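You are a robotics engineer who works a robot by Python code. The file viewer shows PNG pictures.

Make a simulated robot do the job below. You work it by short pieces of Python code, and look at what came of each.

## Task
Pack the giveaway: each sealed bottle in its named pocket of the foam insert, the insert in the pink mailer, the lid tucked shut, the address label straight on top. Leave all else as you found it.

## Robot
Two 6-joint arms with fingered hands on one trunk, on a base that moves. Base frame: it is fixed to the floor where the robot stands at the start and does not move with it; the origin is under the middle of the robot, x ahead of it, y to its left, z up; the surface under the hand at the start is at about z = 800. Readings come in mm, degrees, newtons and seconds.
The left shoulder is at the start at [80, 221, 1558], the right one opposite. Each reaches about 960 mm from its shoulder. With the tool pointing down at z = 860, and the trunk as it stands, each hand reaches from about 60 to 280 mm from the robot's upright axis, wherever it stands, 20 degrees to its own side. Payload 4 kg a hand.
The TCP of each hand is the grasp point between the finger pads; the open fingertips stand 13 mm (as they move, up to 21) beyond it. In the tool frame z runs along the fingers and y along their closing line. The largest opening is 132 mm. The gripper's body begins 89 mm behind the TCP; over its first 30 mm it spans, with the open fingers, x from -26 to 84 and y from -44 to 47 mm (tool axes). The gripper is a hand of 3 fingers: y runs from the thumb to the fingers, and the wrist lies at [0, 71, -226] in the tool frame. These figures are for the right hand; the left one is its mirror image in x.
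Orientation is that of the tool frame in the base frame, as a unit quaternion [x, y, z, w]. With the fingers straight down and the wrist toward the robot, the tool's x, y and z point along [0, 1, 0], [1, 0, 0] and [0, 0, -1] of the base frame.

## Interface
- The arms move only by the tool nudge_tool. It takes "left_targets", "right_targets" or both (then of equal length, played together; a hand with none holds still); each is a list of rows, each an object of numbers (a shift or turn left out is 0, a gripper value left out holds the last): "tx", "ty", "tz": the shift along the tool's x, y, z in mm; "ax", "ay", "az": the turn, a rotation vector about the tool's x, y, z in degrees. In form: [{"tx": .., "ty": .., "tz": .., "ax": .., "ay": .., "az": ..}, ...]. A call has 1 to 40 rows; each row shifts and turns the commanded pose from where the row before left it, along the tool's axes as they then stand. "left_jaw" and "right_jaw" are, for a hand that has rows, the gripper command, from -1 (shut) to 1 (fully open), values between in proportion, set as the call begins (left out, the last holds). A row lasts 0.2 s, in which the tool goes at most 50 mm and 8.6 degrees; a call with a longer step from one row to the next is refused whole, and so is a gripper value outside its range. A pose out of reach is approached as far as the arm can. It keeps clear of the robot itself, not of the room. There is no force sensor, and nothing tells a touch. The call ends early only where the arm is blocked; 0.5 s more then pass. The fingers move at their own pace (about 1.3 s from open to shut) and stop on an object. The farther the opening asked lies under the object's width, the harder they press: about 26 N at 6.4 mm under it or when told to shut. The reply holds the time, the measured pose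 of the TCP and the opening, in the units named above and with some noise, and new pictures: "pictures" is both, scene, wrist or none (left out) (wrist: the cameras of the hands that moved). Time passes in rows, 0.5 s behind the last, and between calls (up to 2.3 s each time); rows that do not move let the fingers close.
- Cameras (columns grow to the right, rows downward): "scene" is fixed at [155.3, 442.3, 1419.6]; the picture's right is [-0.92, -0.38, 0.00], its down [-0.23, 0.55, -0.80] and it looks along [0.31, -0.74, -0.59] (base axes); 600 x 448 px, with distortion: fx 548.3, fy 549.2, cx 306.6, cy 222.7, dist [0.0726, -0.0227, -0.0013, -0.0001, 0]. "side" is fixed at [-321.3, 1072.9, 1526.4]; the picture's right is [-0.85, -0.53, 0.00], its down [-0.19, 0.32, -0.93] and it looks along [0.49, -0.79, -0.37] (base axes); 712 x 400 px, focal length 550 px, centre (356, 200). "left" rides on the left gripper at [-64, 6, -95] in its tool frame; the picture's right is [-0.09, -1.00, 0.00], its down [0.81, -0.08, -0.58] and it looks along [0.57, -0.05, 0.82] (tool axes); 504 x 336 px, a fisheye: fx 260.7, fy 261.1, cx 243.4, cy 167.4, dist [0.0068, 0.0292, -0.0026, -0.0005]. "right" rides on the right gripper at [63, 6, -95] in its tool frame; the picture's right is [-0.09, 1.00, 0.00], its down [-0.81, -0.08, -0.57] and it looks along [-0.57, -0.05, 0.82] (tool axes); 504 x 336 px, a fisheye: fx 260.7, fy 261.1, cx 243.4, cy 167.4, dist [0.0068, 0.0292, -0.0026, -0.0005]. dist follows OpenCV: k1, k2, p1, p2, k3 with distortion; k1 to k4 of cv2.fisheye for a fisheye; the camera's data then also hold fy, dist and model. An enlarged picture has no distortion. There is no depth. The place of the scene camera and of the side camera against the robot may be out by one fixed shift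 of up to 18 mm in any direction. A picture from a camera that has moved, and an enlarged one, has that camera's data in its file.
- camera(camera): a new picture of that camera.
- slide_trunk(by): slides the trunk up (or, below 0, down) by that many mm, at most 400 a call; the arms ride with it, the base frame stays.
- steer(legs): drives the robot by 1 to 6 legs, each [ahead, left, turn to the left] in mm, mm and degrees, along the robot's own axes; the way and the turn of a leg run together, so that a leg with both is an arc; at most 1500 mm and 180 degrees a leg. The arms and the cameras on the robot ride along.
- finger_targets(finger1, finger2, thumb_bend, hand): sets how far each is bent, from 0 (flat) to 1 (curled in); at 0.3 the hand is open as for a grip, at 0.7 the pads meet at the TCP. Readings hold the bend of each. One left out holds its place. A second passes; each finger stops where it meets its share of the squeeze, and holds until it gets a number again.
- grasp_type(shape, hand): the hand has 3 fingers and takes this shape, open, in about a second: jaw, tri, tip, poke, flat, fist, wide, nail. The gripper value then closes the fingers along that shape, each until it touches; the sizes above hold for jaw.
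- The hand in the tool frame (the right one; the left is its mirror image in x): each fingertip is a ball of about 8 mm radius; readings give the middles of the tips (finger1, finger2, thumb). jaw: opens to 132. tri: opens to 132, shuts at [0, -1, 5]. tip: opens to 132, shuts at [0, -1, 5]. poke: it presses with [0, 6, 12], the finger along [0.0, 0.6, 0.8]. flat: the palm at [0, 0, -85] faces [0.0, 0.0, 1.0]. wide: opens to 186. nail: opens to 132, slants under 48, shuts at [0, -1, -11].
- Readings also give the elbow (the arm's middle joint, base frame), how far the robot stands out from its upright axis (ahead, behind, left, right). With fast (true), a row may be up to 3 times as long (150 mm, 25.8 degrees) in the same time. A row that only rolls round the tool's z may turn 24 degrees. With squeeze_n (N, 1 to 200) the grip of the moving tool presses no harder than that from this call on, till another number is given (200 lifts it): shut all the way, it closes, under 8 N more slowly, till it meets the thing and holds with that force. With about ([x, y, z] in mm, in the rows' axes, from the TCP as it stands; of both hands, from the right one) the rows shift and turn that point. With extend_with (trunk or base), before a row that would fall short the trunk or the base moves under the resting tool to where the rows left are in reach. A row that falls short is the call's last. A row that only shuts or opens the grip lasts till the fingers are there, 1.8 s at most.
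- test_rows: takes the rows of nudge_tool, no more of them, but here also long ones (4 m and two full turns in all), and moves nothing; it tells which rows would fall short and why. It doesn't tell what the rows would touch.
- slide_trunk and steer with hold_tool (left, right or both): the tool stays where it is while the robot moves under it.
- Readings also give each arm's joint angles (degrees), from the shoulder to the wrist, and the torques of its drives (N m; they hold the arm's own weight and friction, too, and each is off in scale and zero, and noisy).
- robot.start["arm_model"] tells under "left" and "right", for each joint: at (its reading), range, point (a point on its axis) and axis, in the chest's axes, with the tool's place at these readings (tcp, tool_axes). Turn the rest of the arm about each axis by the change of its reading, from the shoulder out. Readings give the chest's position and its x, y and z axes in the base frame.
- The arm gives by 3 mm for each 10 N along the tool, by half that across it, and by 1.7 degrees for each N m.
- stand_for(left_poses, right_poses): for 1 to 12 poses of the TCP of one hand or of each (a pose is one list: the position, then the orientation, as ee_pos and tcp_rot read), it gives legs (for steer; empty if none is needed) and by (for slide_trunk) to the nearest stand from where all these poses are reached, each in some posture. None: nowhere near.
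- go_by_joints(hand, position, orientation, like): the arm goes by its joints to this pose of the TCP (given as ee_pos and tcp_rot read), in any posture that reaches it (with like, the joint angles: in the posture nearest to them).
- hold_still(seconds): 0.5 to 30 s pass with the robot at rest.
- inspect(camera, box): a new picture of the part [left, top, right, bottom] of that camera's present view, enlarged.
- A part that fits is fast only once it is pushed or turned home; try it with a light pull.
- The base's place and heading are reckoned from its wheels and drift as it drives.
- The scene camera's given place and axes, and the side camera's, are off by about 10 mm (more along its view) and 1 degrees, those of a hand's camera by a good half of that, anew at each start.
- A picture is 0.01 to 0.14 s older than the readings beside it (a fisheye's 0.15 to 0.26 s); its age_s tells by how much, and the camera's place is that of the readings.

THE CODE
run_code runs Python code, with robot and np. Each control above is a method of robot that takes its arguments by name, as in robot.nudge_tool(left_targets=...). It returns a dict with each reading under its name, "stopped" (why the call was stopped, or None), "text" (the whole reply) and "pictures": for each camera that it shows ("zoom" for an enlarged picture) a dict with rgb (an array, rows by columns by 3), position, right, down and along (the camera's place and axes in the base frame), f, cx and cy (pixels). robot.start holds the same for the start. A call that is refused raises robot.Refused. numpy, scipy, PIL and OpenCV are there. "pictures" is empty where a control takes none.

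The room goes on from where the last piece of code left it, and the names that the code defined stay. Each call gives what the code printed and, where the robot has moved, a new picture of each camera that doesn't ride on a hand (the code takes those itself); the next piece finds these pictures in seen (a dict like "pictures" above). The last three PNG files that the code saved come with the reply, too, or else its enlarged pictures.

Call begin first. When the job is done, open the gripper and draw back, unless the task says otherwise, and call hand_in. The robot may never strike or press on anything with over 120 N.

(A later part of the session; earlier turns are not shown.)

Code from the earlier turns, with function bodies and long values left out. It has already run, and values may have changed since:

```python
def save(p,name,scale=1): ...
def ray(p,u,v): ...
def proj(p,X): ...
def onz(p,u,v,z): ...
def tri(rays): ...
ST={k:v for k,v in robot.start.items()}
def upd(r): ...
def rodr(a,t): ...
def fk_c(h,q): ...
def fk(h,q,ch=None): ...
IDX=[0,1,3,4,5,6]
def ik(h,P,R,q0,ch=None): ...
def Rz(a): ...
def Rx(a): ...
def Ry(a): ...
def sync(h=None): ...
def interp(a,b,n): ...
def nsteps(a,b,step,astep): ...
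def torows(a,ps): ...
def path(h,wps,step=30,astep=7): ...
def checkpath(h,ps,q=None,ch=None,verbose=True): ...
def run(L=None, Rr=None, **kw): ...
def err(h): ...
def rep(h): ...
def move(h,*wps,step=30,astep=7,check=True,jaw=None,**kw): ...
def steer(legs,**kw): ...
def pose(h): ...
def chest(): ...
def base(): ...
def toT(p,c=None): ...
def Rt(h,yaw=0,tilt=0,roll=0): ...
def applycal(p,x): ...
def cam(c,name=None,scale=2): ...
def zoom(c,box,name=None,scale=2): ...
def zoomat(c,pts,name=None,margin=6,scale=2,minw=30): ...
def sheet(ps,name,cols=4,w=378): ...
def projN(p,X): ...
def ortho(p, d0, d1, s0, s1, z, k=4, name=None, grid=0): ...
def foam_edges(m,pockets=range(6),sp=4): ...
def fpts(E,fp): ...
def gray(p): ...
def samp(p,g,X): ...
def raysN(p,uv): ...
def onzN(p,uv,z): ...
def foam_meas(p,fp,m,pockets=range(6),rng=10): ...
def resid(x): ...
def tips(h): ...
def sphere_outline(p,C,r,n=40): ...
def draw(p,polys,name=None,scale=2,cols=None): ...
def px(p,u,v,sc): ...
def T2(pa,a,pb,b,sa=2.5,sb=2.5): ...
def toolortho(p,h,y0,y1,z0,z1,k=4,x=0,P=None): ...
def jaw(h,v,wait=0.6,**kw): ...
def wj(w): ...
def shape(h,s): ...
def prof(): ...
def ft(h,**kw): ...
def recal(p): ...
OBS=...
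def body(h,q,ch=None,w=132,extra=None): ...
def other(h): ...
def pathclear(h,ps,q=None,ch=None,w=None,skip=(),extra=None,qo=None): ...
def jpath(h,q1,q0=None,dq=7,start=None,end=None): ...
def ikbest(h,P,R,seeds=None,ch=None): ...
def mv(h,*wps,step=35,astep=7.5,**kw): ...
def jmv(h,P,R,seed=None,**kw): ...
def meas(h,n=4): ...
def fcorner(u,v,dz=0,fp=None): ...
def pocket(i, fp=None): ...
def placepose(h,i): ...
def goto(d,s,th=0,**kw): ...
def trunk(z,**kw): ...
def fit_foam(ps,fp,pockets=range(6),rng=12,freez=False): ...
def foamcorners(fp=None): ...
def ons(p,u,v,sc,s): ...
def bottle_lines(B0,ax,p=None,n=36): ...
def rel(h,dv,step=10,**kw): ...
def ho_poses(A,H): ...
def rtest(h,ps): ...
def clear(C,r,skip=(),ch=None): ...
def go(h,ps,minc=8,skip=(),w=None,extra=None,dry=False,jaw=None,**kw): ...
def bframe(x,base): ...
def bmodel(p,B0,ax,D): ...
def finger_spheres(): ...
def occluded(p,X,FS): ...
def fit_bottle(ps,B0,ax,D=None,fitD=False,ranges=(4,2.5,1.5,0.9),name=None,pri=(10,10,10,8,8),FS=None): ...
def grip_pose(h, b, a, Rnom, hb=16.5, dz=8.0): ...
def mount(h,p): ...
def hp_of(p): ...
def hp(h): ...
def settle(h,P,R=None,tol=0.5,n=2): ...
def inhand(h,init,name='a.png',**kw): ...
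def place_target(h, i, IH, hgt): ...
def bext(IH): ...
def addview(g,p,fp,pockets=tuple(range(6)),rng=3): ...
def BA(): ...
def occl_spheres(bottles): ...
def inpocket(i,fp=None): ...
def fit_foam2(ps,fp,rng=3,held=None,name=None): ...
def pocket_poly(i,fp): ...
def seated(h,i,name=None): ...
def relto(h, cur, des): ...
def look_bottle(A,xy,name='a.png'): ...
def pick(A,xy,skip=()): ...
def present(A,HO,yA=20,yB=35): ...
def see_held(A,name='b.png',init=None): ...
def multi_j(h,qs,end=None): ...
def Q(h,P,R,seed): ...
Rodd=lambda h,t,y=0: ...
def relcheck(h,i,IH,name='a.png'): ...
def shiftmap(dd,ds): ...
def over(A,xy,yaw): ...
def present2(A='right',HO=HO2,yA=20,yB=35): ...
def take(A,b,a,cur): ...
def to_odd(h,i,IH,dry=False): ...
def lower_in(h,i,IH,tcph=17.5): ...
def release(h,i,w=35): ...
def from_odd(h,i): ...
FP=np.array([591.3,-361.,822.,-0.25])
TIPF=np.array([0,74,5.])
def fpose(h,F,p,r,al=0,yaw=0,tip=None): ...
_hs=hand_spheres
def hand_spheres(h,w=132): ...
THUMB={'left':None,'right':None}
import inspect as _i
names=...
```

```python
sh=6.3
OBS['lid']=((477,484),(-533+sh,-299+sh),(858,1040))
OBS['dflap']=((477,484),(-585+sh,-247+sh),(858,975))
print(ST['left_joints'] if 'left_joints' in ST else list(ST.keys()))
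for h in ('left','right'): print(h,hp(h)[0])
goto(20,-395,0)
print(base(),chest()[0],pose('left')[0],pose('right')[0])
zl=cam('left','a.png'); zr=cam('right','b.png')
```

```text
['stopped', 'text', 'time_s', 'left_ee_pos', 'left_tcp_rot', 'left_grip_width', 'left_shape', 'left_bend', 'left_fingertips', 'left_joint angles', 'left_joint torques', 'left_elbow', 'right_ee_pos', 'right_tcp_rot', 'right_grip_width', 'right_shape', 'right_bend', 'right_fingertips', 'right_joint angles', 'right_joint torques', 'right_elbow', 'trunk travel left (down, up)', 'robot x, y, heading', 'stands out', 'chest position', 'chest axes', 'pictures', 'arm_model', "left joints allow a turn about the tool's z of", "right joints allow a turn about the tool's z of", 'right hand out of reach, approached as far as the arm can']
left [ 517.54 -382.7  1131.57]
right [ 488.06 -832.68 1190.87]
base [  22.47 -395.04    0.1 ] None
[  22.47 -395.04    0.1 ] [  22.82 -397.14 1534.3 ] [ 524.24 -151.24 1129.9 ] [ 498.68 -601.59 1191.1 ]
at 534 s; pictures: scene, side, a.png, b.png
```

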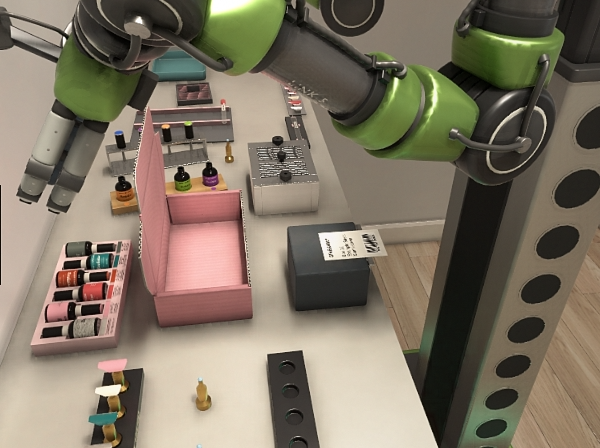

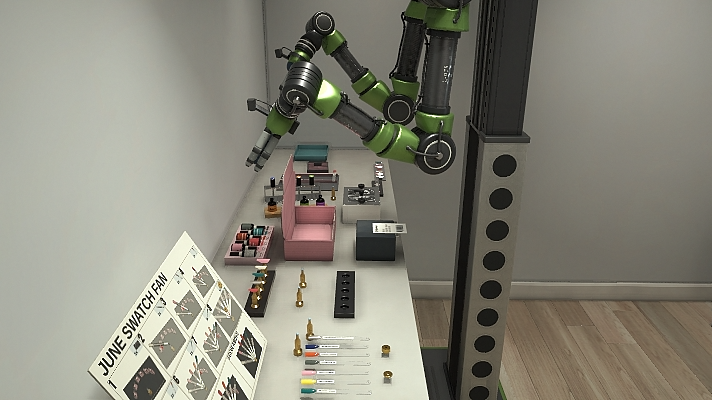

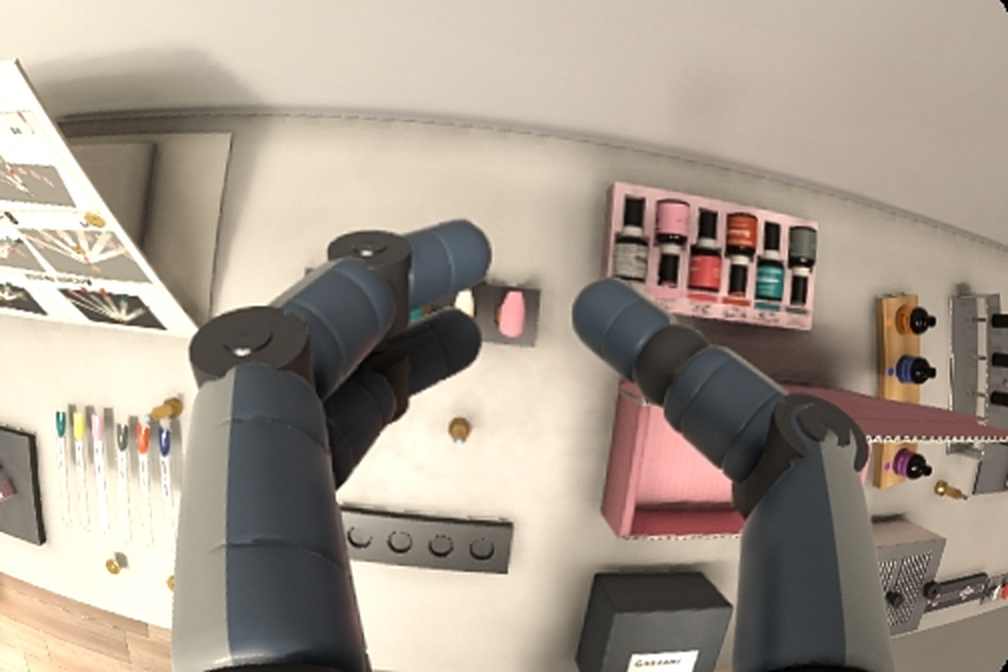

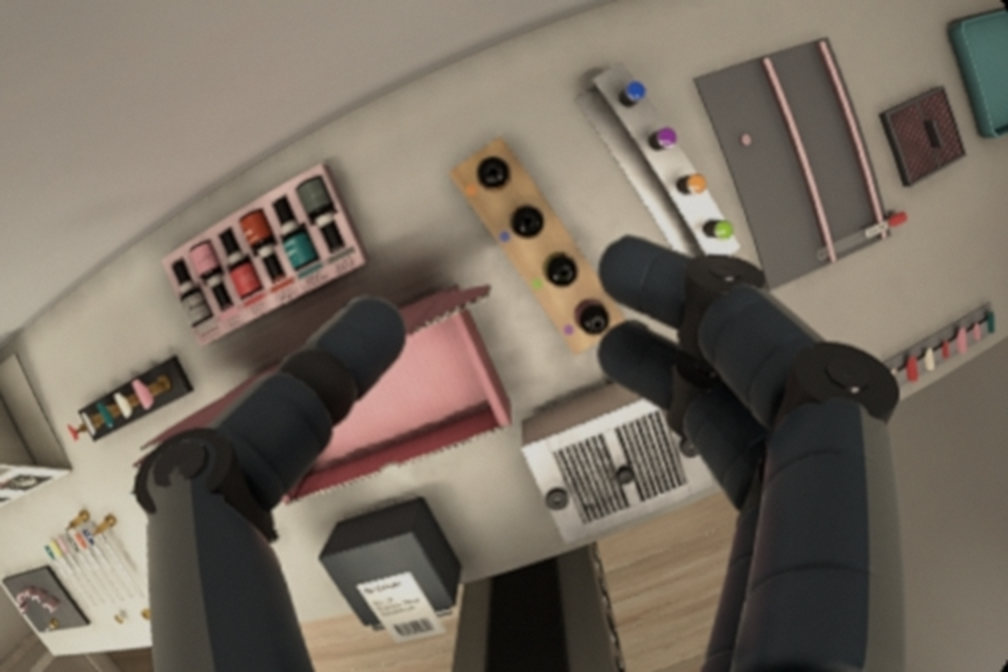

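```python
sync()
jaw('left',1,squeeze_n=26); jaw('right',1,squeeze_n=26)
print(ST['left_grip_width'],ST['right_grip_width'],ST['left_bend'],ST['right_bend'])
mv('right',(np.array([490,-720,1170.]),Rt('right',0,25)))
RL=Rt('left',0,32)
mv('left',(np.array([420,-250,1130.]),RL),(np.array([420,-400,1080.]),RL),(np.array([420,-409,930.]),RL))
robot.hold_still(seconds=0.5)
B1=cam('left','a.png')
ortho(B1,330,500,-560,-260,860,k=4,name='b.png',grid=20)
```

```text
131.4 130.4 [0.3, 0.3, 0.28] [0.3, 0.3, 0.31]
right rows 4 ik 24.3 jump 9 q [  29.    2.    0.  129.   54. -115.   85.] {'lid': 141, 'wall': 158, 'dflap': 183, 'dust': 208} right hand would fall short: row 3, 4 (row 3: joint 5 at its end (1 is at the shoulder); short by 7.0 mm and 1.0 degrees; no clear posture reaches the last pose from here; it does with the base -100.0 mm ahead and 0.0 to the left; it does with the tool turned by [8.0, -13.0, 0.0] degrees about the base axes; with extend_with the robot looks for a place from which the rows are in reach)
Traceback (most recent call last):
  File "code96", line 4, in <module>
    mv('right',(np.array([490,-720,1170.]),Rt('right',0,25)))
    ~~^^^^^^^^^^^^^^^^^^^^^^^^^^^^^^^^^^^^^^^^^^^^^^^^^^^^^^^
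  File "code36", line 69, in mv
    def mv(h,*wps,step=35,astep=7.5,**kw): return go(h,path(h,wps,step,astep),**kw)
                                                  ~~^^^^^^^^^^^^^^^^^^^^^^^^^^^^^^^
  File "code49", line 18, in go
    if e>3 or j>30 or min(c.values())<minc or not ok: raise Exception('path not safe')
                                                      ^^^^^^^^^^^^^^^^^^^^^^^^^^^^^^^^
Exception: path not safe
at 538 s; pictures: scene, side
```

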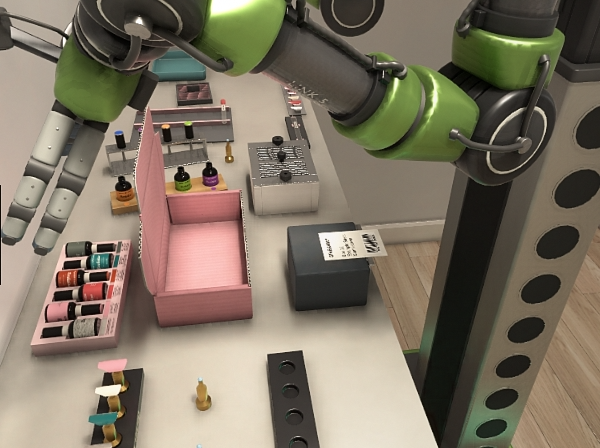

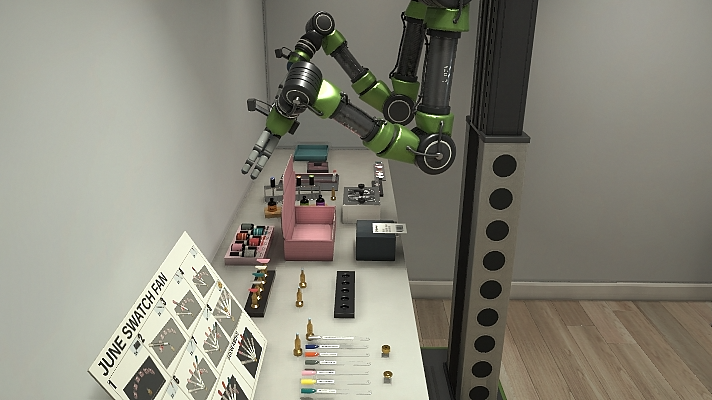

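```python
print(Rz(90).round(2),Rx(90).round(2),Ry(90).round(2))
TIP0=np.array([0,74.,5.])
def R2(h,p,r,al=0,yaw=0):
    sg=1 if h=='left' else -1
    c,s=np.cos(np.radians(r)),np.sin(np.radians(r))
    z=np.array([0,-sg*s,-c]); y=np.array([0,sg*c,-s]); x=np.cross(y,z)
    return Rz(yaw)@Rx(al)@Ry(-p)@np.c_[x,y,z]
def f2(h,F,p,r,al=0,yaw=0,tip=None):
    R=R2(h,p,r,al,yaw); t=TIP0 if tip is None else np.array(tip,float)
    return (np.array(F,float)-R@t,R)
print(R2('left',20,0).round(2)); print(Rt('left',0,20).round(2))
print(ST['left_joint angles'],ST['right_joint angles'])
print([ (j['range']) for j in robot.start['arm_model']['left']['joints']] if 'joints' in robot.start['arm_model']['left'] else robot.start['arm_model']['left'])
THUMB='in'
import dis
def keyposes(h,p,r):
    sg=1 if h=='left' else -1
    K=[('pick',f2(h,(591,-360+sg*113,810),p,r)),('up',f2(h,(591,-360+sg*113,1080),p,r)),('mid',f2(h,(480,-375+sg*113,1080),p,r)),('front',f2(h,(412,-385+sg*113,1080),p,r)),('low',f2(h,(412,-385+sg*113,900),p,r))]
    K.append(('S1',f2(h,(412,-268 if sg>0 else -484,878 if sg>0 else 812),p,r,17)))
    return K
for p in (12,18):
  for h,r in (('left',33),('right',24),('right',30)):
    q=np.array(ST[h+'_joint angles'],float)
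    print(h,p,r)
    for nm,(P,R) in keyposes(h,p,r):
        out=ik(h,P,R,q)
        q=out[0]
        C,rad=body(h,q)[:2]
        c=clear(C,rad,skip=('foam','table','box'))
        print('  ',nm,np.round(q),np.round(out[1:],1),{k:round(v) for k,v in sorted(c.items(),key=lambda kv:kv[1])[:3]})
```

```text
[[ 0. -1.  0.]
 [ 1.  0.  0.]
 [ 0.  0.  1.]] [[ 1.  0.  0.]
 [ 0.  0. -1.]
 [ 0.  1.  0.]] [[ 0.  0.  1.]
 [ 0.  1.  0.]
 [-1.  0.  0.]]
[[-0.94  0.    0.34]
 [ 0.    1.    0.  ]
 [-0.34  0.   -0.94]]
[[-0.94  0.    0.34]
 [ 0.    1.    0.  ]
 [-0.34  0.   -0.94]]
[17.1, -3.6, 0.0, 128.7, 48.0, -101.5, 82.1] [4.5, 1.8, 0.0, 138.9, 34.9, -105.7, 117.0]
{'at': [-12.68, 38.08, 0.0, 38.56, 8.96, -115.54, 13.68], 'range': [[-107.0, 107.0], [-66.0, 124.0], [0.0, 0.0], [2.0, 147.0], [-164.0, 164.0], [-115.0, 115.0], [-172.0, 172.0]], 'point': [[74.1, 221.4, 103.9], [74.5, 221.4, 0.3], [142.5, 206.1, -88.0], [330.2, 164.0, -270.5], [425.8, 142.5, -332.4], [646.7, 92.8, -385.3], [602.0, 92.8, -439.2]], 'axis': [[-0.0035, 0.0004, 1.0], [-0.2195, -0.9756, -0.0004], [0.0, 0.0, 0.0], [-0.2195, -0.9756, -0.0004], [-0.95, 0.2137, 0.2276], [-0.1823, -0.9715, 0.1512], [0.6383, 0.0001, 0.7698]], 'slides': [False, False, False, False, False, False, False], 'tcp': [577.3, 92.8, -611.4], 'tool_axes': [[0.0002, 1.0, -0.0003], [1.0, -0.0002, 0.0058], [0.0058, -0.0003, -1.0]]}
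left 12 33
Traceback (most recent call last):
  File "code97", line 28, in <module>
    C,rad=body(h,q)[:2]
          ~~~~^^^^^
  File "code36", line 15, in body
    p,R,pts=fk(h,q,ch); C,r=hand_spheres(h,w); C=C@R.T+p; nh=len(C)
                            ~~~~~~~~~~~~^^^^^
  File "code93", line 10, in hand_spheres
    if THUMB[h]=='in':
       ~~~~~^^^
TypeError: string indices must be integers, not 'str'
at 538 s; pictures: none, as the robot has not moved
```

```python
THUMB={'left':'in','right':'in'}
q=np.array(ST['left_joint angles'],float)
o=body('left',q); print(type(o),len(o))
print(ik('left',*pose('left'),q))
for p in (12,18):
  for h,r in (('left',33),('right',24),('right',30)):
    q=np.array(ST[h+'_joint angles'],float)
    print(h,p,r)
    for nm,(P,R) in keyposes(h,p,r):
        out=ik(h,P,R,q)
        q=out[0]
        C,rad=body(h,q)[:2]
        c=clear(C,rad,skip=('foam','table','box'))
        print('  ',nm,np.round(q),np.round(out[1:],1),{k:round(v) for k,v in sorted(c.items(),key=lambda kv:kv[1])[:3]})
```

```text
<class 'tuple'> 2
(array([  16.88,   -2.9 ,    0.  ,  127.73,   47.94, -101.43,   82.17]), 1.963208999825808e-12)
left 12 33
   pick [  6.  23.   0.  37.  74. -84.  48.] [0.] {'nails': 4, 'dflap': 31, 'wall': 42}
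   up [  6.  14.   0.  98.  75. -99.  98.] [0.] {'wall': 42, 'lid': 104, 'dflap': 132}
   mid [  6.  -3.   0. 118.  76. -99. 101.] [0.] {'lid': 41, 'dflap': 95, 'wall': 153}
   front [  5. -13.   0. 128.  76. -98. 101.] [0.] {'lid': 63, 'dflap': 112, 'printer': 207}
   low [  5. -15.   0.  99.  73. -90.  71.] [0.] {'lid': 21, 'dflap': 45, 'printer': 89}
   S1 [ -7. -15.   0. 100.  57. -78.  78.] [0.] {'lid': 8, 'dflap': 36, 'printer': 86}
right 12 24
   pick [ -7.  19.   0.  47.  71. -69.  59.] [0.] {'lid': 4, 'dflap': 24, 'wall': 42}
   up [ -7.  14.   0. 101.  62. -90. 104.] [0.] {'wall': 42, 'lid': 94, 'dflap': 132}
   mid [ -6.  -2.   0. 121.  62. -92. 107.] [0.] {'lid': 31, 'dflap': 95, 'wall': 153}
   front [ -6. -13.   0. 131.  62. -92. 107.] [0.] {'lid': 60, 'dflap': 112, 'dust': 201}
   low [ -6. -16.   0. 103.  65. -78.  79.] [0.] {'lid': 9, 'dflap': 45, 'openb': 63}
   S1 [  3. -10.   0.  75.  83. -85.  55.] [0.] {'lid': 8, 'dflap': 8, 'dust': 47}
right 12 30
   pick [ -4.  21.   0.  42.  76. -74.  53.] [0.] {'dflap': 21, 'lid': 23, 'wall': 42}
   up [ -4.  13.   0.  99.  69. -90. 101.] [0.] {'wall': 42, 'lid': 94, 'dflap': 132}
   mid [ -3.  -3.   0. 119.  69. -93. 104.] [0.] {'lid': 31, 'dflap': 95, 'wall': 153}
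   front [ -1. -14.   0. 129.  70. -94. 103.] [0.] {'lid': 60, 'dflap': 112, 'dust': 201}
   low [ -1. -16.   0. 101.  71. -83.  75.] [0.] {'lid': 9, 'dflap': 45, 'openb': 63}
   S1 [  7.  -7.   0.  70.  86. -91.  51.] [0.] {'dflap': 8, 'lid': 8, 'openb': 40}
left 18 33
   pick [  7.  18.   0.  43.  75. -84.  43.] [0.] {'nails': 2, 'dflap': 17, 'lid': 39}
   up [  7.  11.   0. 101.  75. -97.  92.] [0.] {'wall': 58, 'lid': 104, 'dflap': 131}
   mid [  6.  -6.   0. 120.  76. -97.  95.] [0.] {'lid': 40, 'dflap': 94, 'wall': 169}
   front [  6. -17.   0. 130.  75. -97.  94.] [0.] {'lid': 64, 'dflap': 113, 'printer': 206}
   low [  6. -18.   0. 100.  74. -88.  64.] [0.] {'lid': 34, 'dflap': 46, 'printer': 89}
   S1 [ -7. -18.   0. 101.  57. -76.  71.] [0.] {'lid': 24, 'dflap': 46, 'printer': 81}
right 18 24
   pick [ -7.  15.   0.  51.  72. -67.  54.] [0.] {'lid': 1, 'dflap': 3, 'wall': 58}
   up [ -7.  10.   0. 104.  61. -87.  99.] [0.] {'wall': 58, 'lid': 94, 'dflap': 131}
   mid [ -7.  -6.   0. 123.  61. -89. 101.] [0.] {'lid': 29, 'dflap': 94, 'wall': 169}
   front [ -6. -17.   0. 133.  61. -88. 100.] [0.] {'lid': 61, 'dflap': 113, 'dust': 200}
   low [ -6. -19.   0. 104.  66. -74.  72.] [0.] {'lid': 25, 'dflap': 46, 'openb': 63}
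   S1 [  3. -12.   0.  76.  85. -82.  48.] [0.] {'lid': 24, 'dflap': 24, 'dust': 36}
right 18 30
   pick [ -4.  17.   0.  47.  77. -73.  48.] [0.] {'dflap': 1, 'lid': 14, 'wall': 58}
   up [ -4.  10.   0. 103.  68. -88.  96.] [0.] {'wall': 58, 'lid': 94, 'dflap': 131}
   mid [ -3.  -6.   0. 122.  69. -90.  98.] [0.] {'lid': 29, 'dflap': 94, 'wall': 169}
   front [ -1. -17.   0. 131.  70. -91.  96.] [0.] {'lid': 61, 'dflap': 113, 'dust': 200}
   low [ -1. -18.   0. 102.  72. -81.  67.] [0.] {'lid': 25, 'dflap': 46, 'openb': 63}
   S1 [  7. -10.   0.  71.  88. -90.  44.] [0.] {'dflap': 24, 'lid': 24, 'dust': 28}
at 538 s; pictures: none, as the robot has not moved
```

```python
THUMB={'left':None,'right':None}
sync()
mv('right',f2('right',(560,-740,1110),14,30))
RL=Rt('left',0,32)
mv('left',(np.array([430,-230,1110.]),RL),(np.array([415,-400,1060.]),RL),(np.array([415,-409,930.]),RL))
robot.hold_still(seconds=0.5)
B1=cam('left','a.png')
ortho(B1,330,500,-560,-260,860,k=4,name='b.png',grid=20)
```

```text
right rows 6 ik 25.4 jump 11 q [  29.   16.    0.   99.   80. -115.   94.] {'wall': 76, 'lid': 146, 'brushes': 195, 'dflap': 200} right hand would fall short: row 5, 6 (row 5: joint 5 at its end (1 is at the shoulder); short by 7.0 mm and 3.0 degrees; the last pose is in reach with the trunk moved by -400.0 mm; with extend_with the robot looks for a place from which the rows are in reach)
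Traceback (most recent call last):
  File "code99", line 3, in <module>
    mv('right',f2('right',(560,-740,1110),14,30))
    ~~^^^^^^^^^^^^^^^^^^^^^^^^^^^^^^^^^^^^^^^^^^^
  File "code36", line 69, in mv
    def mv(h,*wps,step=35,astep=7.5,**kw): return go(h,path(h,wps,step,astep),**kw)
                                                  ~~^^^^^^^^^^^^^^^^^^^^^^^^^^^^^^^
  File "code49", line 18, in go
    if e>3 or j>30 or min(c.values())<minc or not ok: raise Exception('path not safe')
                                                      ^^^^^^^^^^^^^^^^^^^^^^^^^^^^^^^^
Exception: path not safe
at 538 s; pictures: scene, side
```

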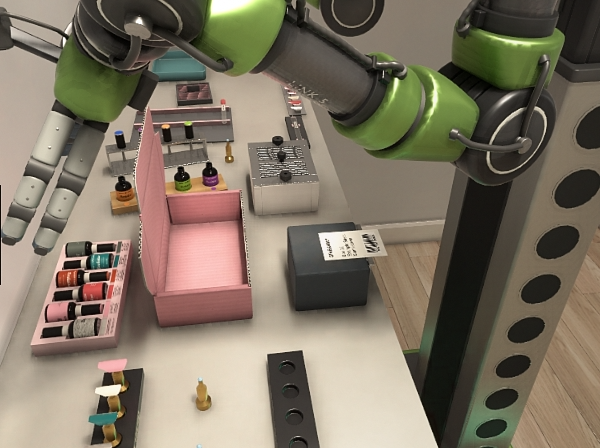

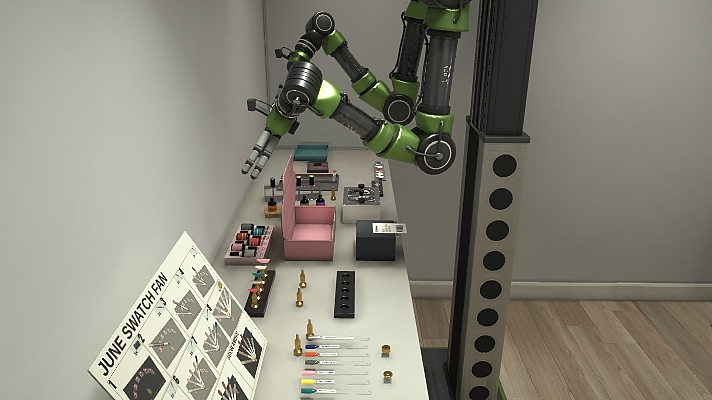

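```python
mv('right',f2('right',(570,-660,1090),20,22))
RL=Rt('left',0,32)
mv('left',(np.array([430,-230,1110.]),RL),(np.array([415,-400,1060.]),RL),(np.array([415,-409,930.]),RL))
robot.hold_still(seconds=0.5)
B1=cam('left','a.png')
ortho(B1,330,500,-560,-260,860,k=4,name='b.png',grid=20)
```

```text
right rows 5 ik 0.0 jump 8 q [  18.    9.    0.  108.   69. -107.   90.] {'wall': 84, 'lid': 114, 'dflap': 148, 'brushes': 186} 
right pos [ 561.1  -594.54 1121.5 ] err [ 2.16 -1.28  1.09] [-0.05 -0.21 -0.27] w 130.4 q [17.9, 8.5, 0.0, 108.9, 69.2, -107.6, 89.8]
left rows 14 ik 0.0 jump 8 q [-39. -19.   0. 107.  21. -43. 108.] {'lid': 41, 'dflap': 41, 'box': 50, 'openb': 90} 
left pos [ 413.9  -410.77  930.3 ] err [-1.1  -1.77  0.3 ] [0.04 0.02 0.17] w 131.4 q [-40.4, -19.2, 0.0, 107.8, 19.6, -42.2, 109.6]
at 543 s; pictures: scene, side, a.png, b.png
```

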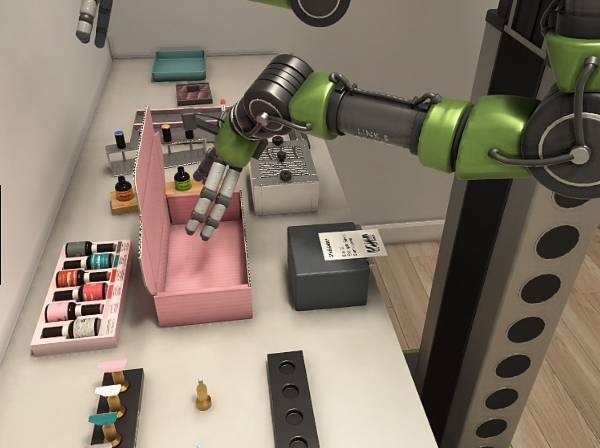

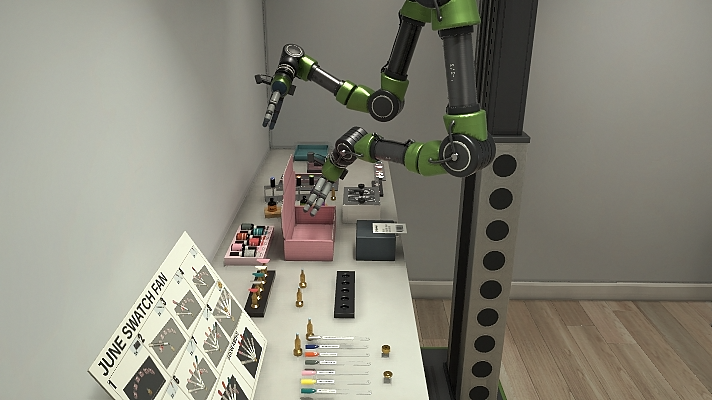

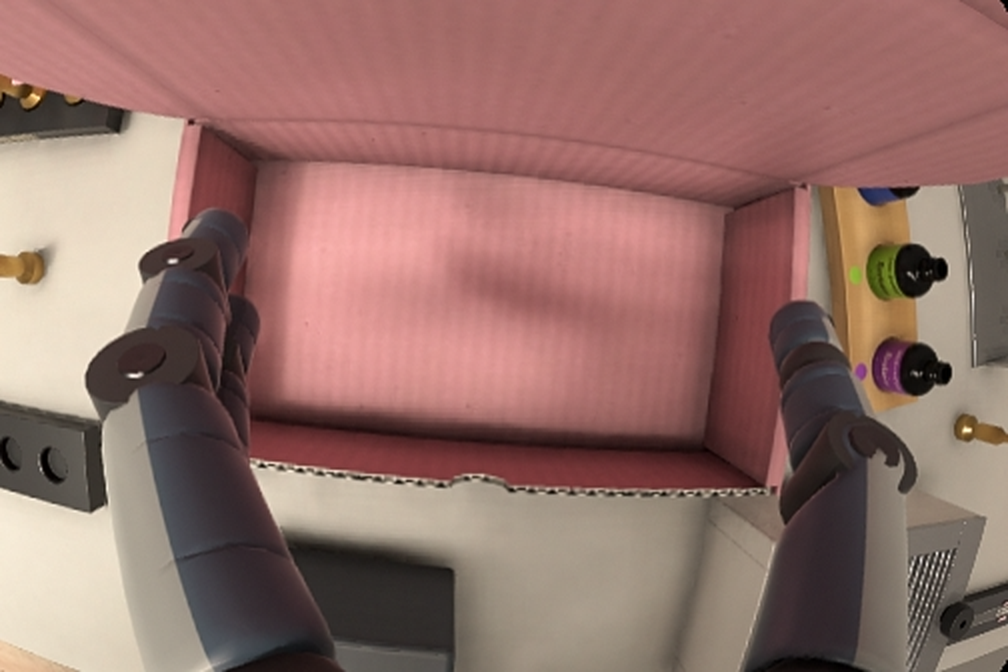

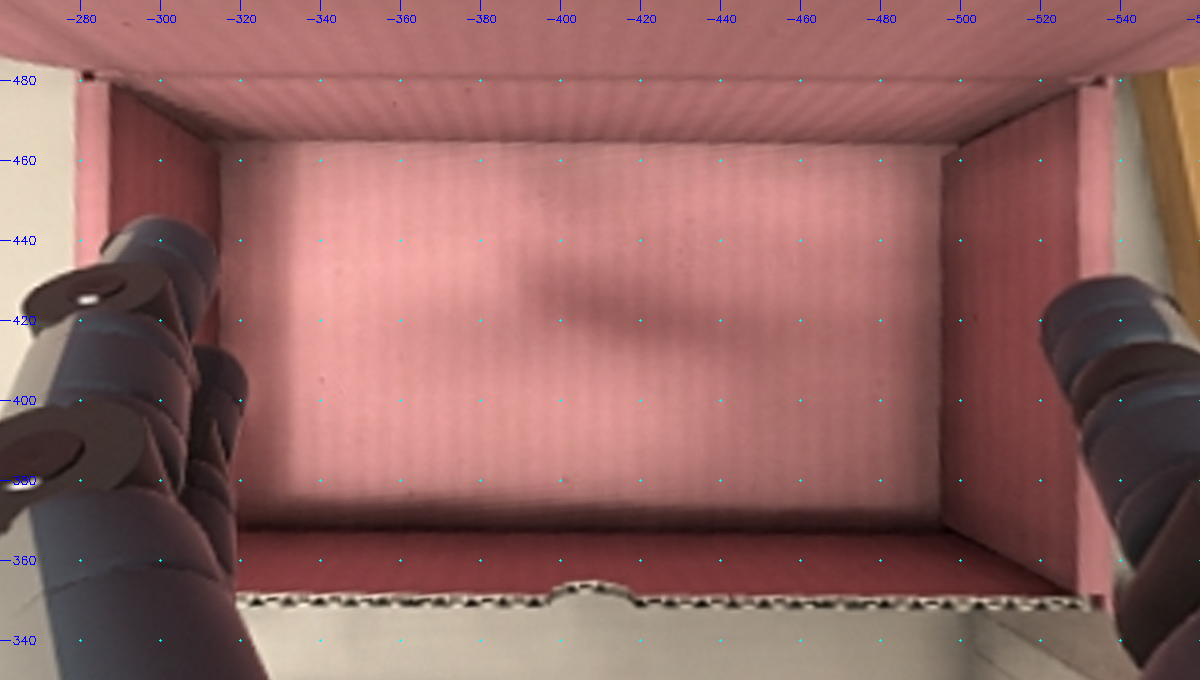

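```python
mv('left',(np.array([415,-470,930.]),RL)); robot.hold_still(seconds=0.5)
B2=cam('left','c.png')
ortho(B2,330,500,-560,-260,860,k=4,name='a.png',grid=20)
mv('left',(np.array([415,-340,930.]),RL)); robot.hold_still(seconds=0.5)
B3=cam('left','c.png')
ortho(B3,330,500,-560,-260,860,k=4,name='b.png',grid=20)
for b in (B1,B2,B3): print(b['position'])
```

```text
left rows 2 ik 0.0 jump 6 q [-48. -12.   0. 102.  11. -41. 121.] {'lid': 41, 'dflap': 41, 'box': 50, 'openb': 52} 
left pos [ 415.86 -471.34  929.8 ] err [ 0.86 -1.34 -0.2 ] [-0.04  0.04  0.03] w 131.4 q [-49.1, -12.5, 0.0, 102.5, 10.0, -41.2, 122.6]
left rows 4 ik 0.0 jump 9 q [-25. -24.   0. 111.  34. -48.  89.] {'lid': 41, 'dflap': 41, 'box': 50, 'openb': 69} 
left pos [ 417.   -340.29  928.5 ] err [ 2.   -0.29 -1.5 ] [-0.14  0.07  0.  ] w 131.4 q [-25.2, -24.4, 0.0, 111.0, 34.0, -47.3, 88.8]
[ 416.01 -395.54 1044.76]
[ 416.96 -456.42 1043.95]
[ 419.92 -324.5  1041.14]
at 547 s; pictures: scene, side, a.png, c.png, b.png
```

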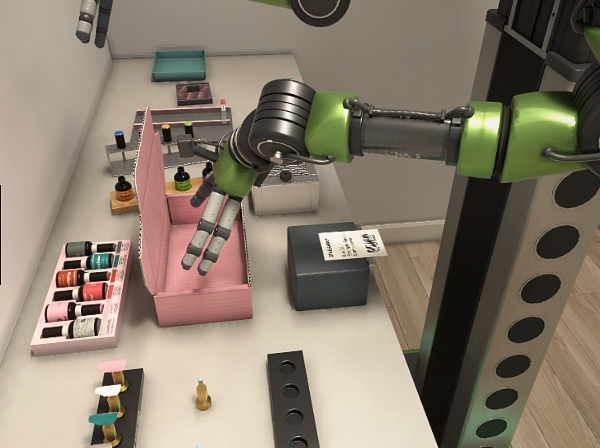

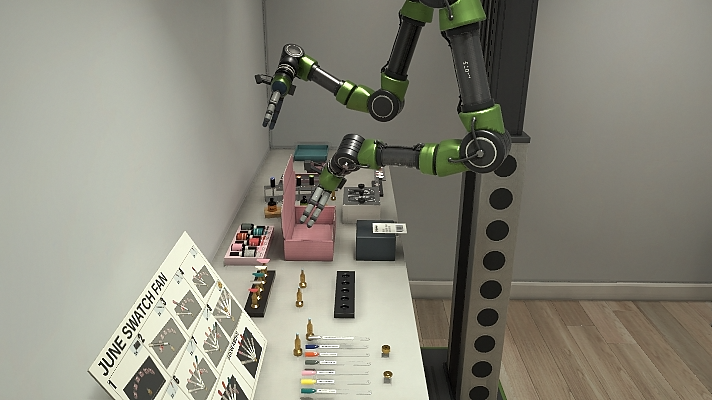

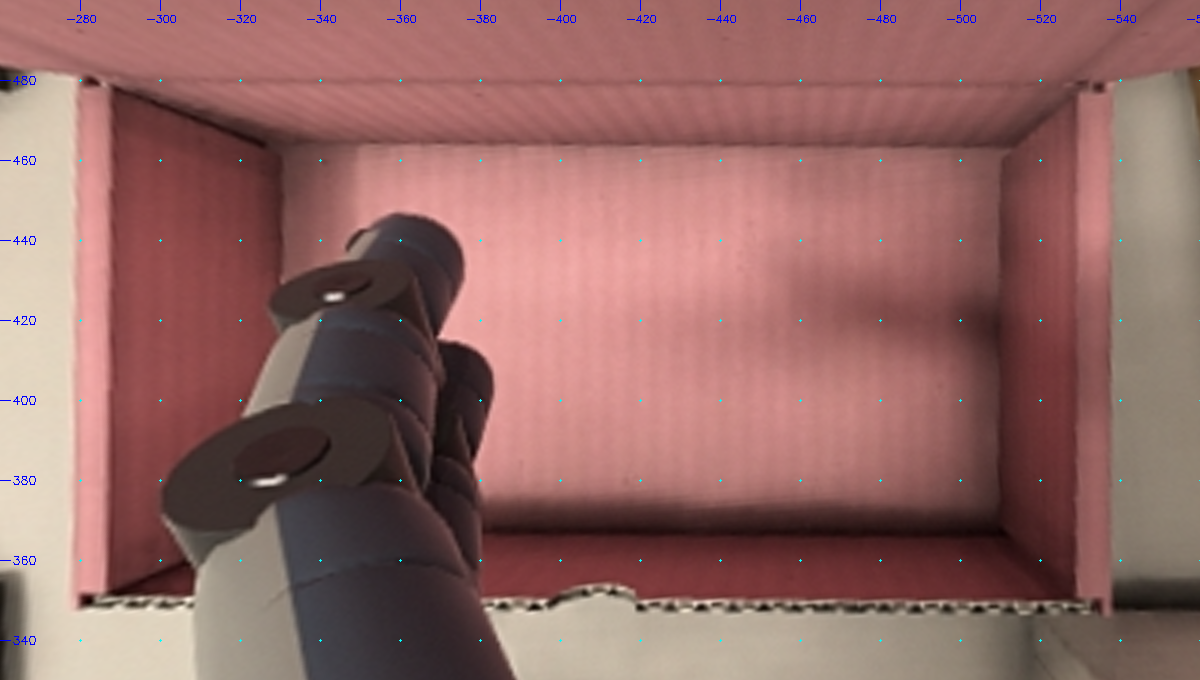

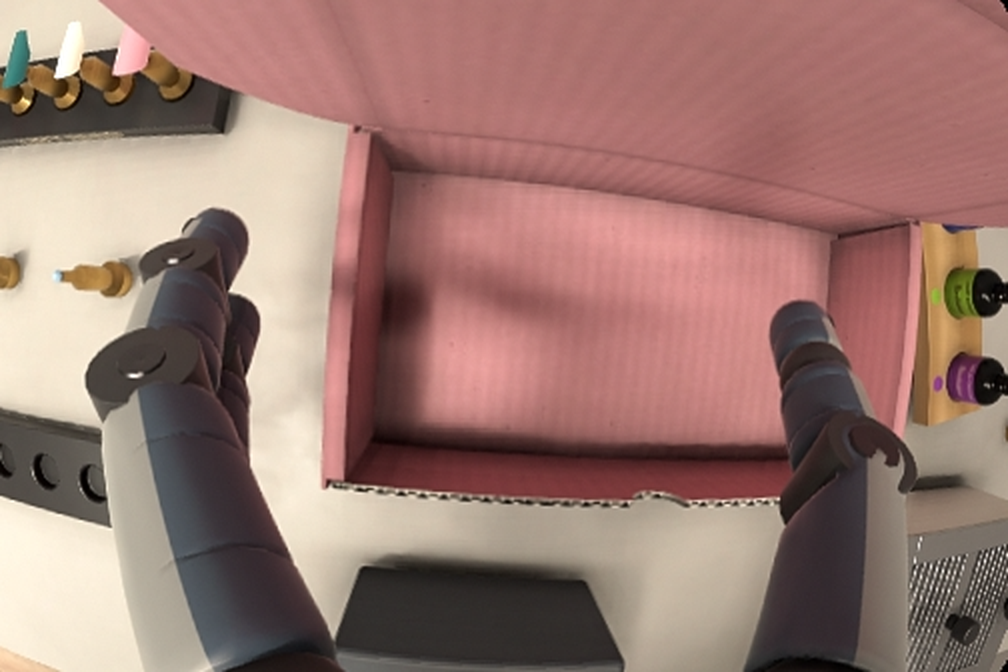

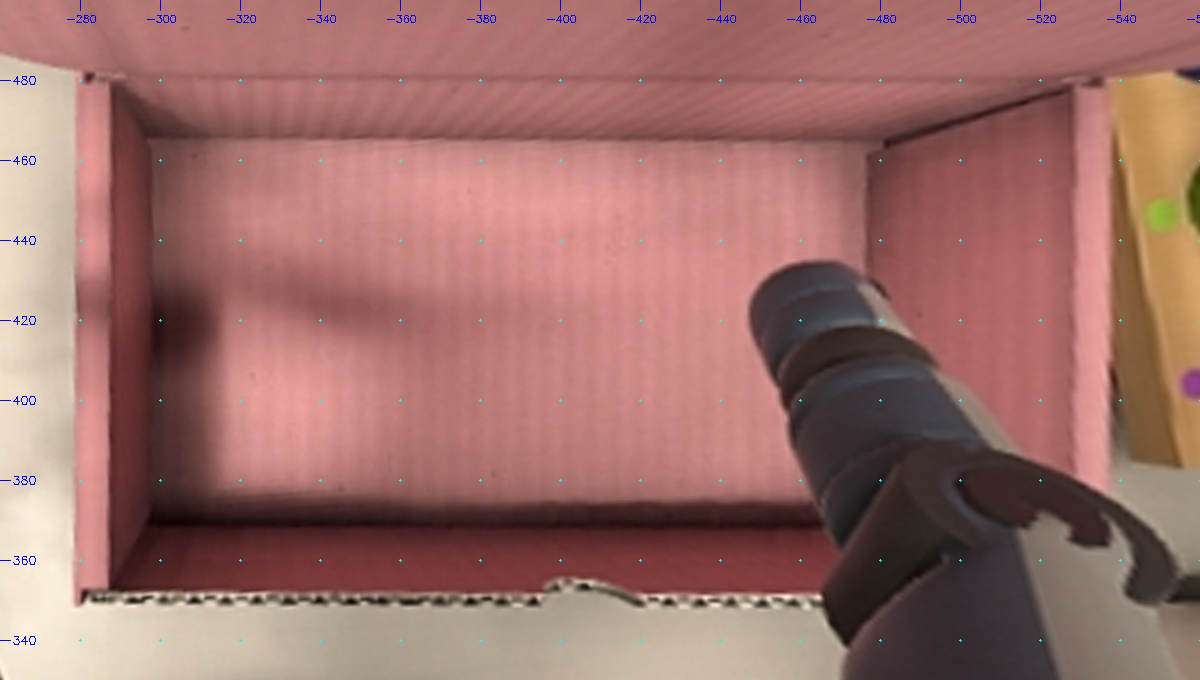

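```python
BX=dict(dl=351,dh=480.5,sl=-287.2,sr=-529.0,rim=860,floor=800)
OBS['lid']=((479,485),(-525,-291),(858,1040))
OBS['dflap']=((479,485),(-577,-239),(858,975))
OBS['box']=((348,483),(-538,-279),(798,861))
mv('left',(np.array([415,-340,1085.]),Rt('left',0,28)),(np.array([590,-340,1090.]),Rt('left',0,24)))
robot.hold_still(seconds=0.5)
F1=cam('left','a.png')
print(fit_foam2([F1],FP,rng=6))
print(fit_foam2([F1],FP,rng=3,name='b.png'))
```

```text
left rows 11 ik 0.0 jump 6 q [-13.   8.   0. 109.  34. -86. 102.] {'lid': 35, 'dflap': 43, 'wall': 65, 'box': 82} 
left pos [ 589.97 -340.16 1087.6 ] err [-0.03 -0.16 -2.4 ] [-0.01 -0.23 -0.13] w 131.4 q [-13.4, 7.6, 0.0, 110.4, 33.6, -85.9, 101.6]
foam [ 591.21 -359.64  822.     -0.21] sd [0.06 0.09 0.24 0.05] n [82] med 0.22
[ 591.21 -359.64  822.     -0.21]
foam [ 591.21 -359.64  822.     -0.21] sd [0.06 0.09 0.24 0.05] n [82] med 0.22
[ 591.21 -359.64  822.     -0.21]
at 550 s; pictures: scene, side, a.png
```

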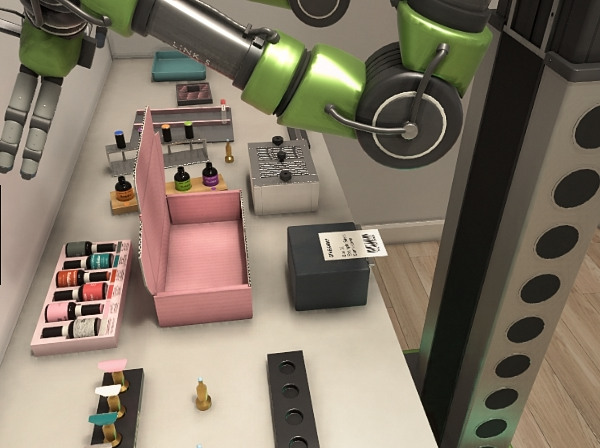

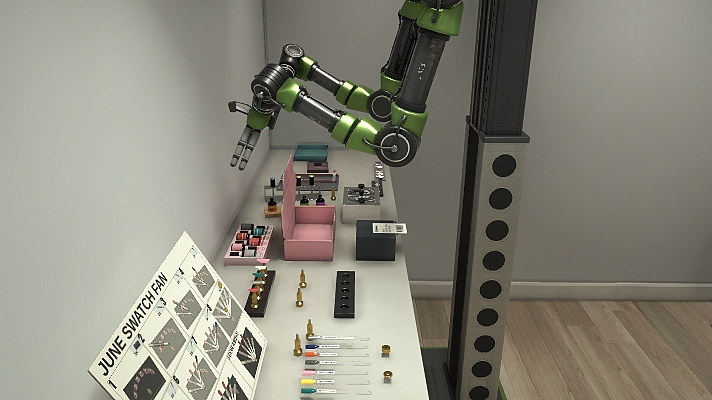

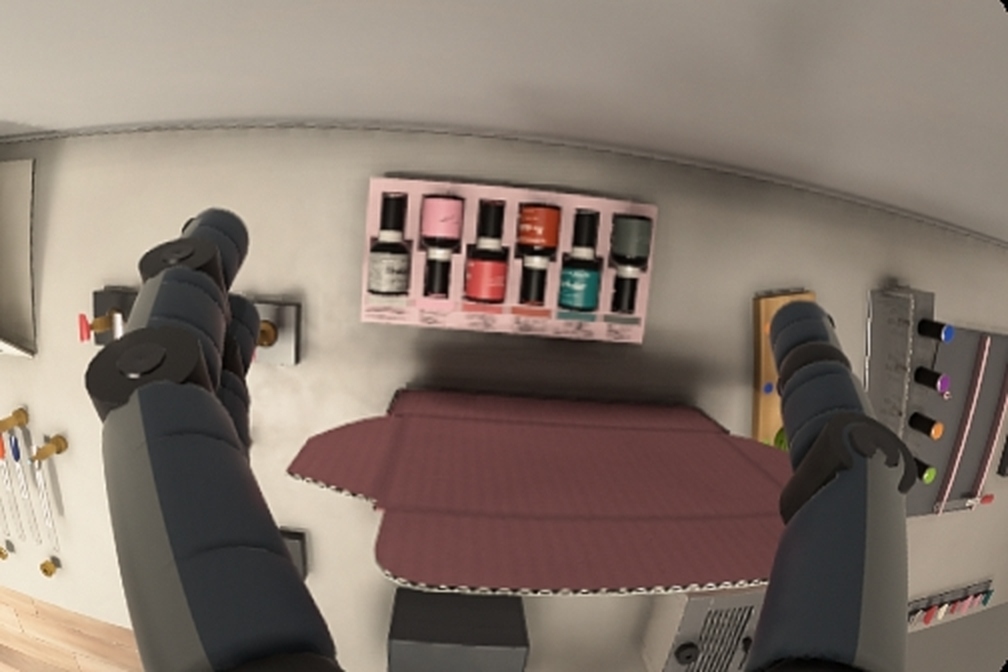

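```python
FP=np.array([591.2,-359.7,822,-0.21])
for h in ('left','right'):
    ft(h,finger1=0.3,finger2=0.3,thumb_bend=0.92)
upd(robot.hold_still(seconds=1.0))
for h in ('left','right'): print(ST[h+'_bend'],np.round(tips(h),1))
THUMB={'left':'in','right':'in'}
PT=14; RR={'left':29,'right':30}
SG={'left':1,'right':-1}
def pin(h,gap,z,d=593,sc=-359.7): return f2(h,(d,sc+SG[h]*(107.5+8+gap),z),PT,RR[h])
mv('left',pin('left',10,1060),pin('left',10,870),dry=True)
mv('right',pin('right',10,1060),pin('right',10,870),dry=True)
```

```text
{'finger1': 0.3, 'finger2': 0.3, 'thumb_bend': 0.92} [0.3, 0.3, 0.84] [[-12.1, 74.6, 4.5], [12.2, 73.7, 5.3], [-0.3, 12.2, -8.0]]
{'finger1': 0.3, 'finger2': 0.3, 'thumb_bend': 0.92} [0.3, 0.3, 0.91] [[11.8, 73.8, 5.2], [-12.3, 74.3, 5.6], [0.2, 17.1, -14.5]]
[0.3, 0.3, 0.92] [[ 602.9 -265.7 1088.3]
 [ 581.1 -266.5 1077.6]
 [ 583.5 -321.3 1102.1]]
[0.3, 0.3, 0.92] [[ 579.9 -661.3 1094.4]
 [ 557.5 -661.5 1085.6]
 [ 555.  -619.4 1128.6]]
left rows 11 ik 0.0 jump 8 q [  7.  14.   0.  64.  70. -87.  63.] {'dflap': 35, 'nails': 39, 'foam': 44, 'wall': 45} 
right rows 11 ik 0.0 jump 8 q [ -3.  13.   0.  64.  72. -79.  65.] {'lid': 27, 'arm': 34, 'dflap': 35, 'foam': 44}
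at 554 s; pictures: scene, side
```

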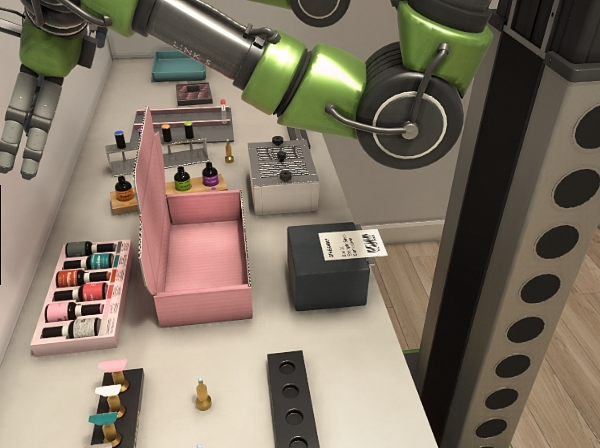

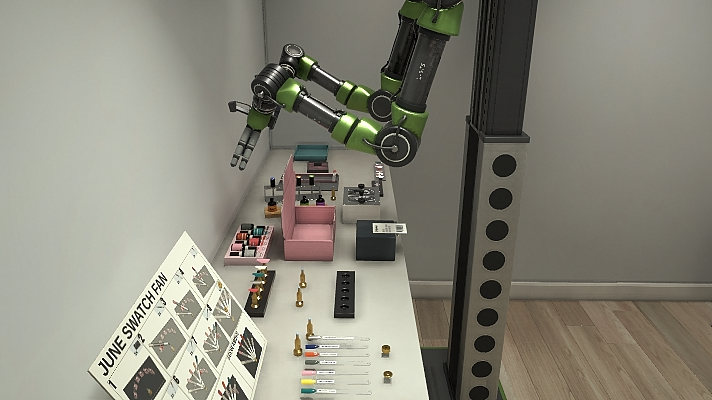

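```python
mv('left',pin('left',10,1060),pin('left',10,870))
mv('right',pin('right',10,1060),pin('right',10,870))
upd(robot.hold_still(seconds=0.5))
for h in ('left','right'): print(np.round(tips(h),1))
zl=cam('left','a.png'); zr=cam('right','b.png')
print(fit_foam2([zl],FP,rng=5)); print(fit_foam2([zr],FP,rng=5))
```

```text
left rows 11 ik 0.0 jump 8 q [  7.  14.   0.  64.  70. -87.  63.] {'dflap': 35, 'nails': 39, 'foam': 44, 'wall': 45} 
left pos [ 583.23 -297.21  909.1 ] err [-0.03 -0.72  0.05] [ 0.13 -0.04  0.38] w 44.9 q [6.4, 12.4, 0.0, 65.5, 69.9, -86.5, 63.2]
right rows 11 ik 0.0 jump 8 q [ -3.  13.   0.  64.  73. -79.  65.] {'lid': 27, 'dflap': 35, 'foam': 44, 'wall': 45} 
right pos [ 581.96 -424.31  910.  ] err [-1.04 -0.69 -0.1 ] [-0.12  0.08 -0.14] w 44.5 q [-2.4, 12.0, 0.0, 65.9, 72.2, -78.9, 65.9]
[[ 604.5 -234.   873.6]
 [ 581.  -235.3  867.4]
 [ 582.2 -272.8  914.3]]
[[ 603.2 -485.7  872.8]
 [ 580.  -485.9  866.4]
 [ 580.8 -449.9  914.6]]
foam [ 591.03 -359.97  821.97   -0.09] sd [0.06 0.11 0.14 0.05] n [66] med 0.17
[ 591.03 -359.97  821.97   -0.09]
foam [ 590.25 -360.17  822.39   -0.13] sd [0.06 0.1  0.16 0.06] n [68] med 0.17
[ 590.25 -360.17  822.39   -0.13]
at 561 s; pictures: scene, side, a.png, b.png
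```

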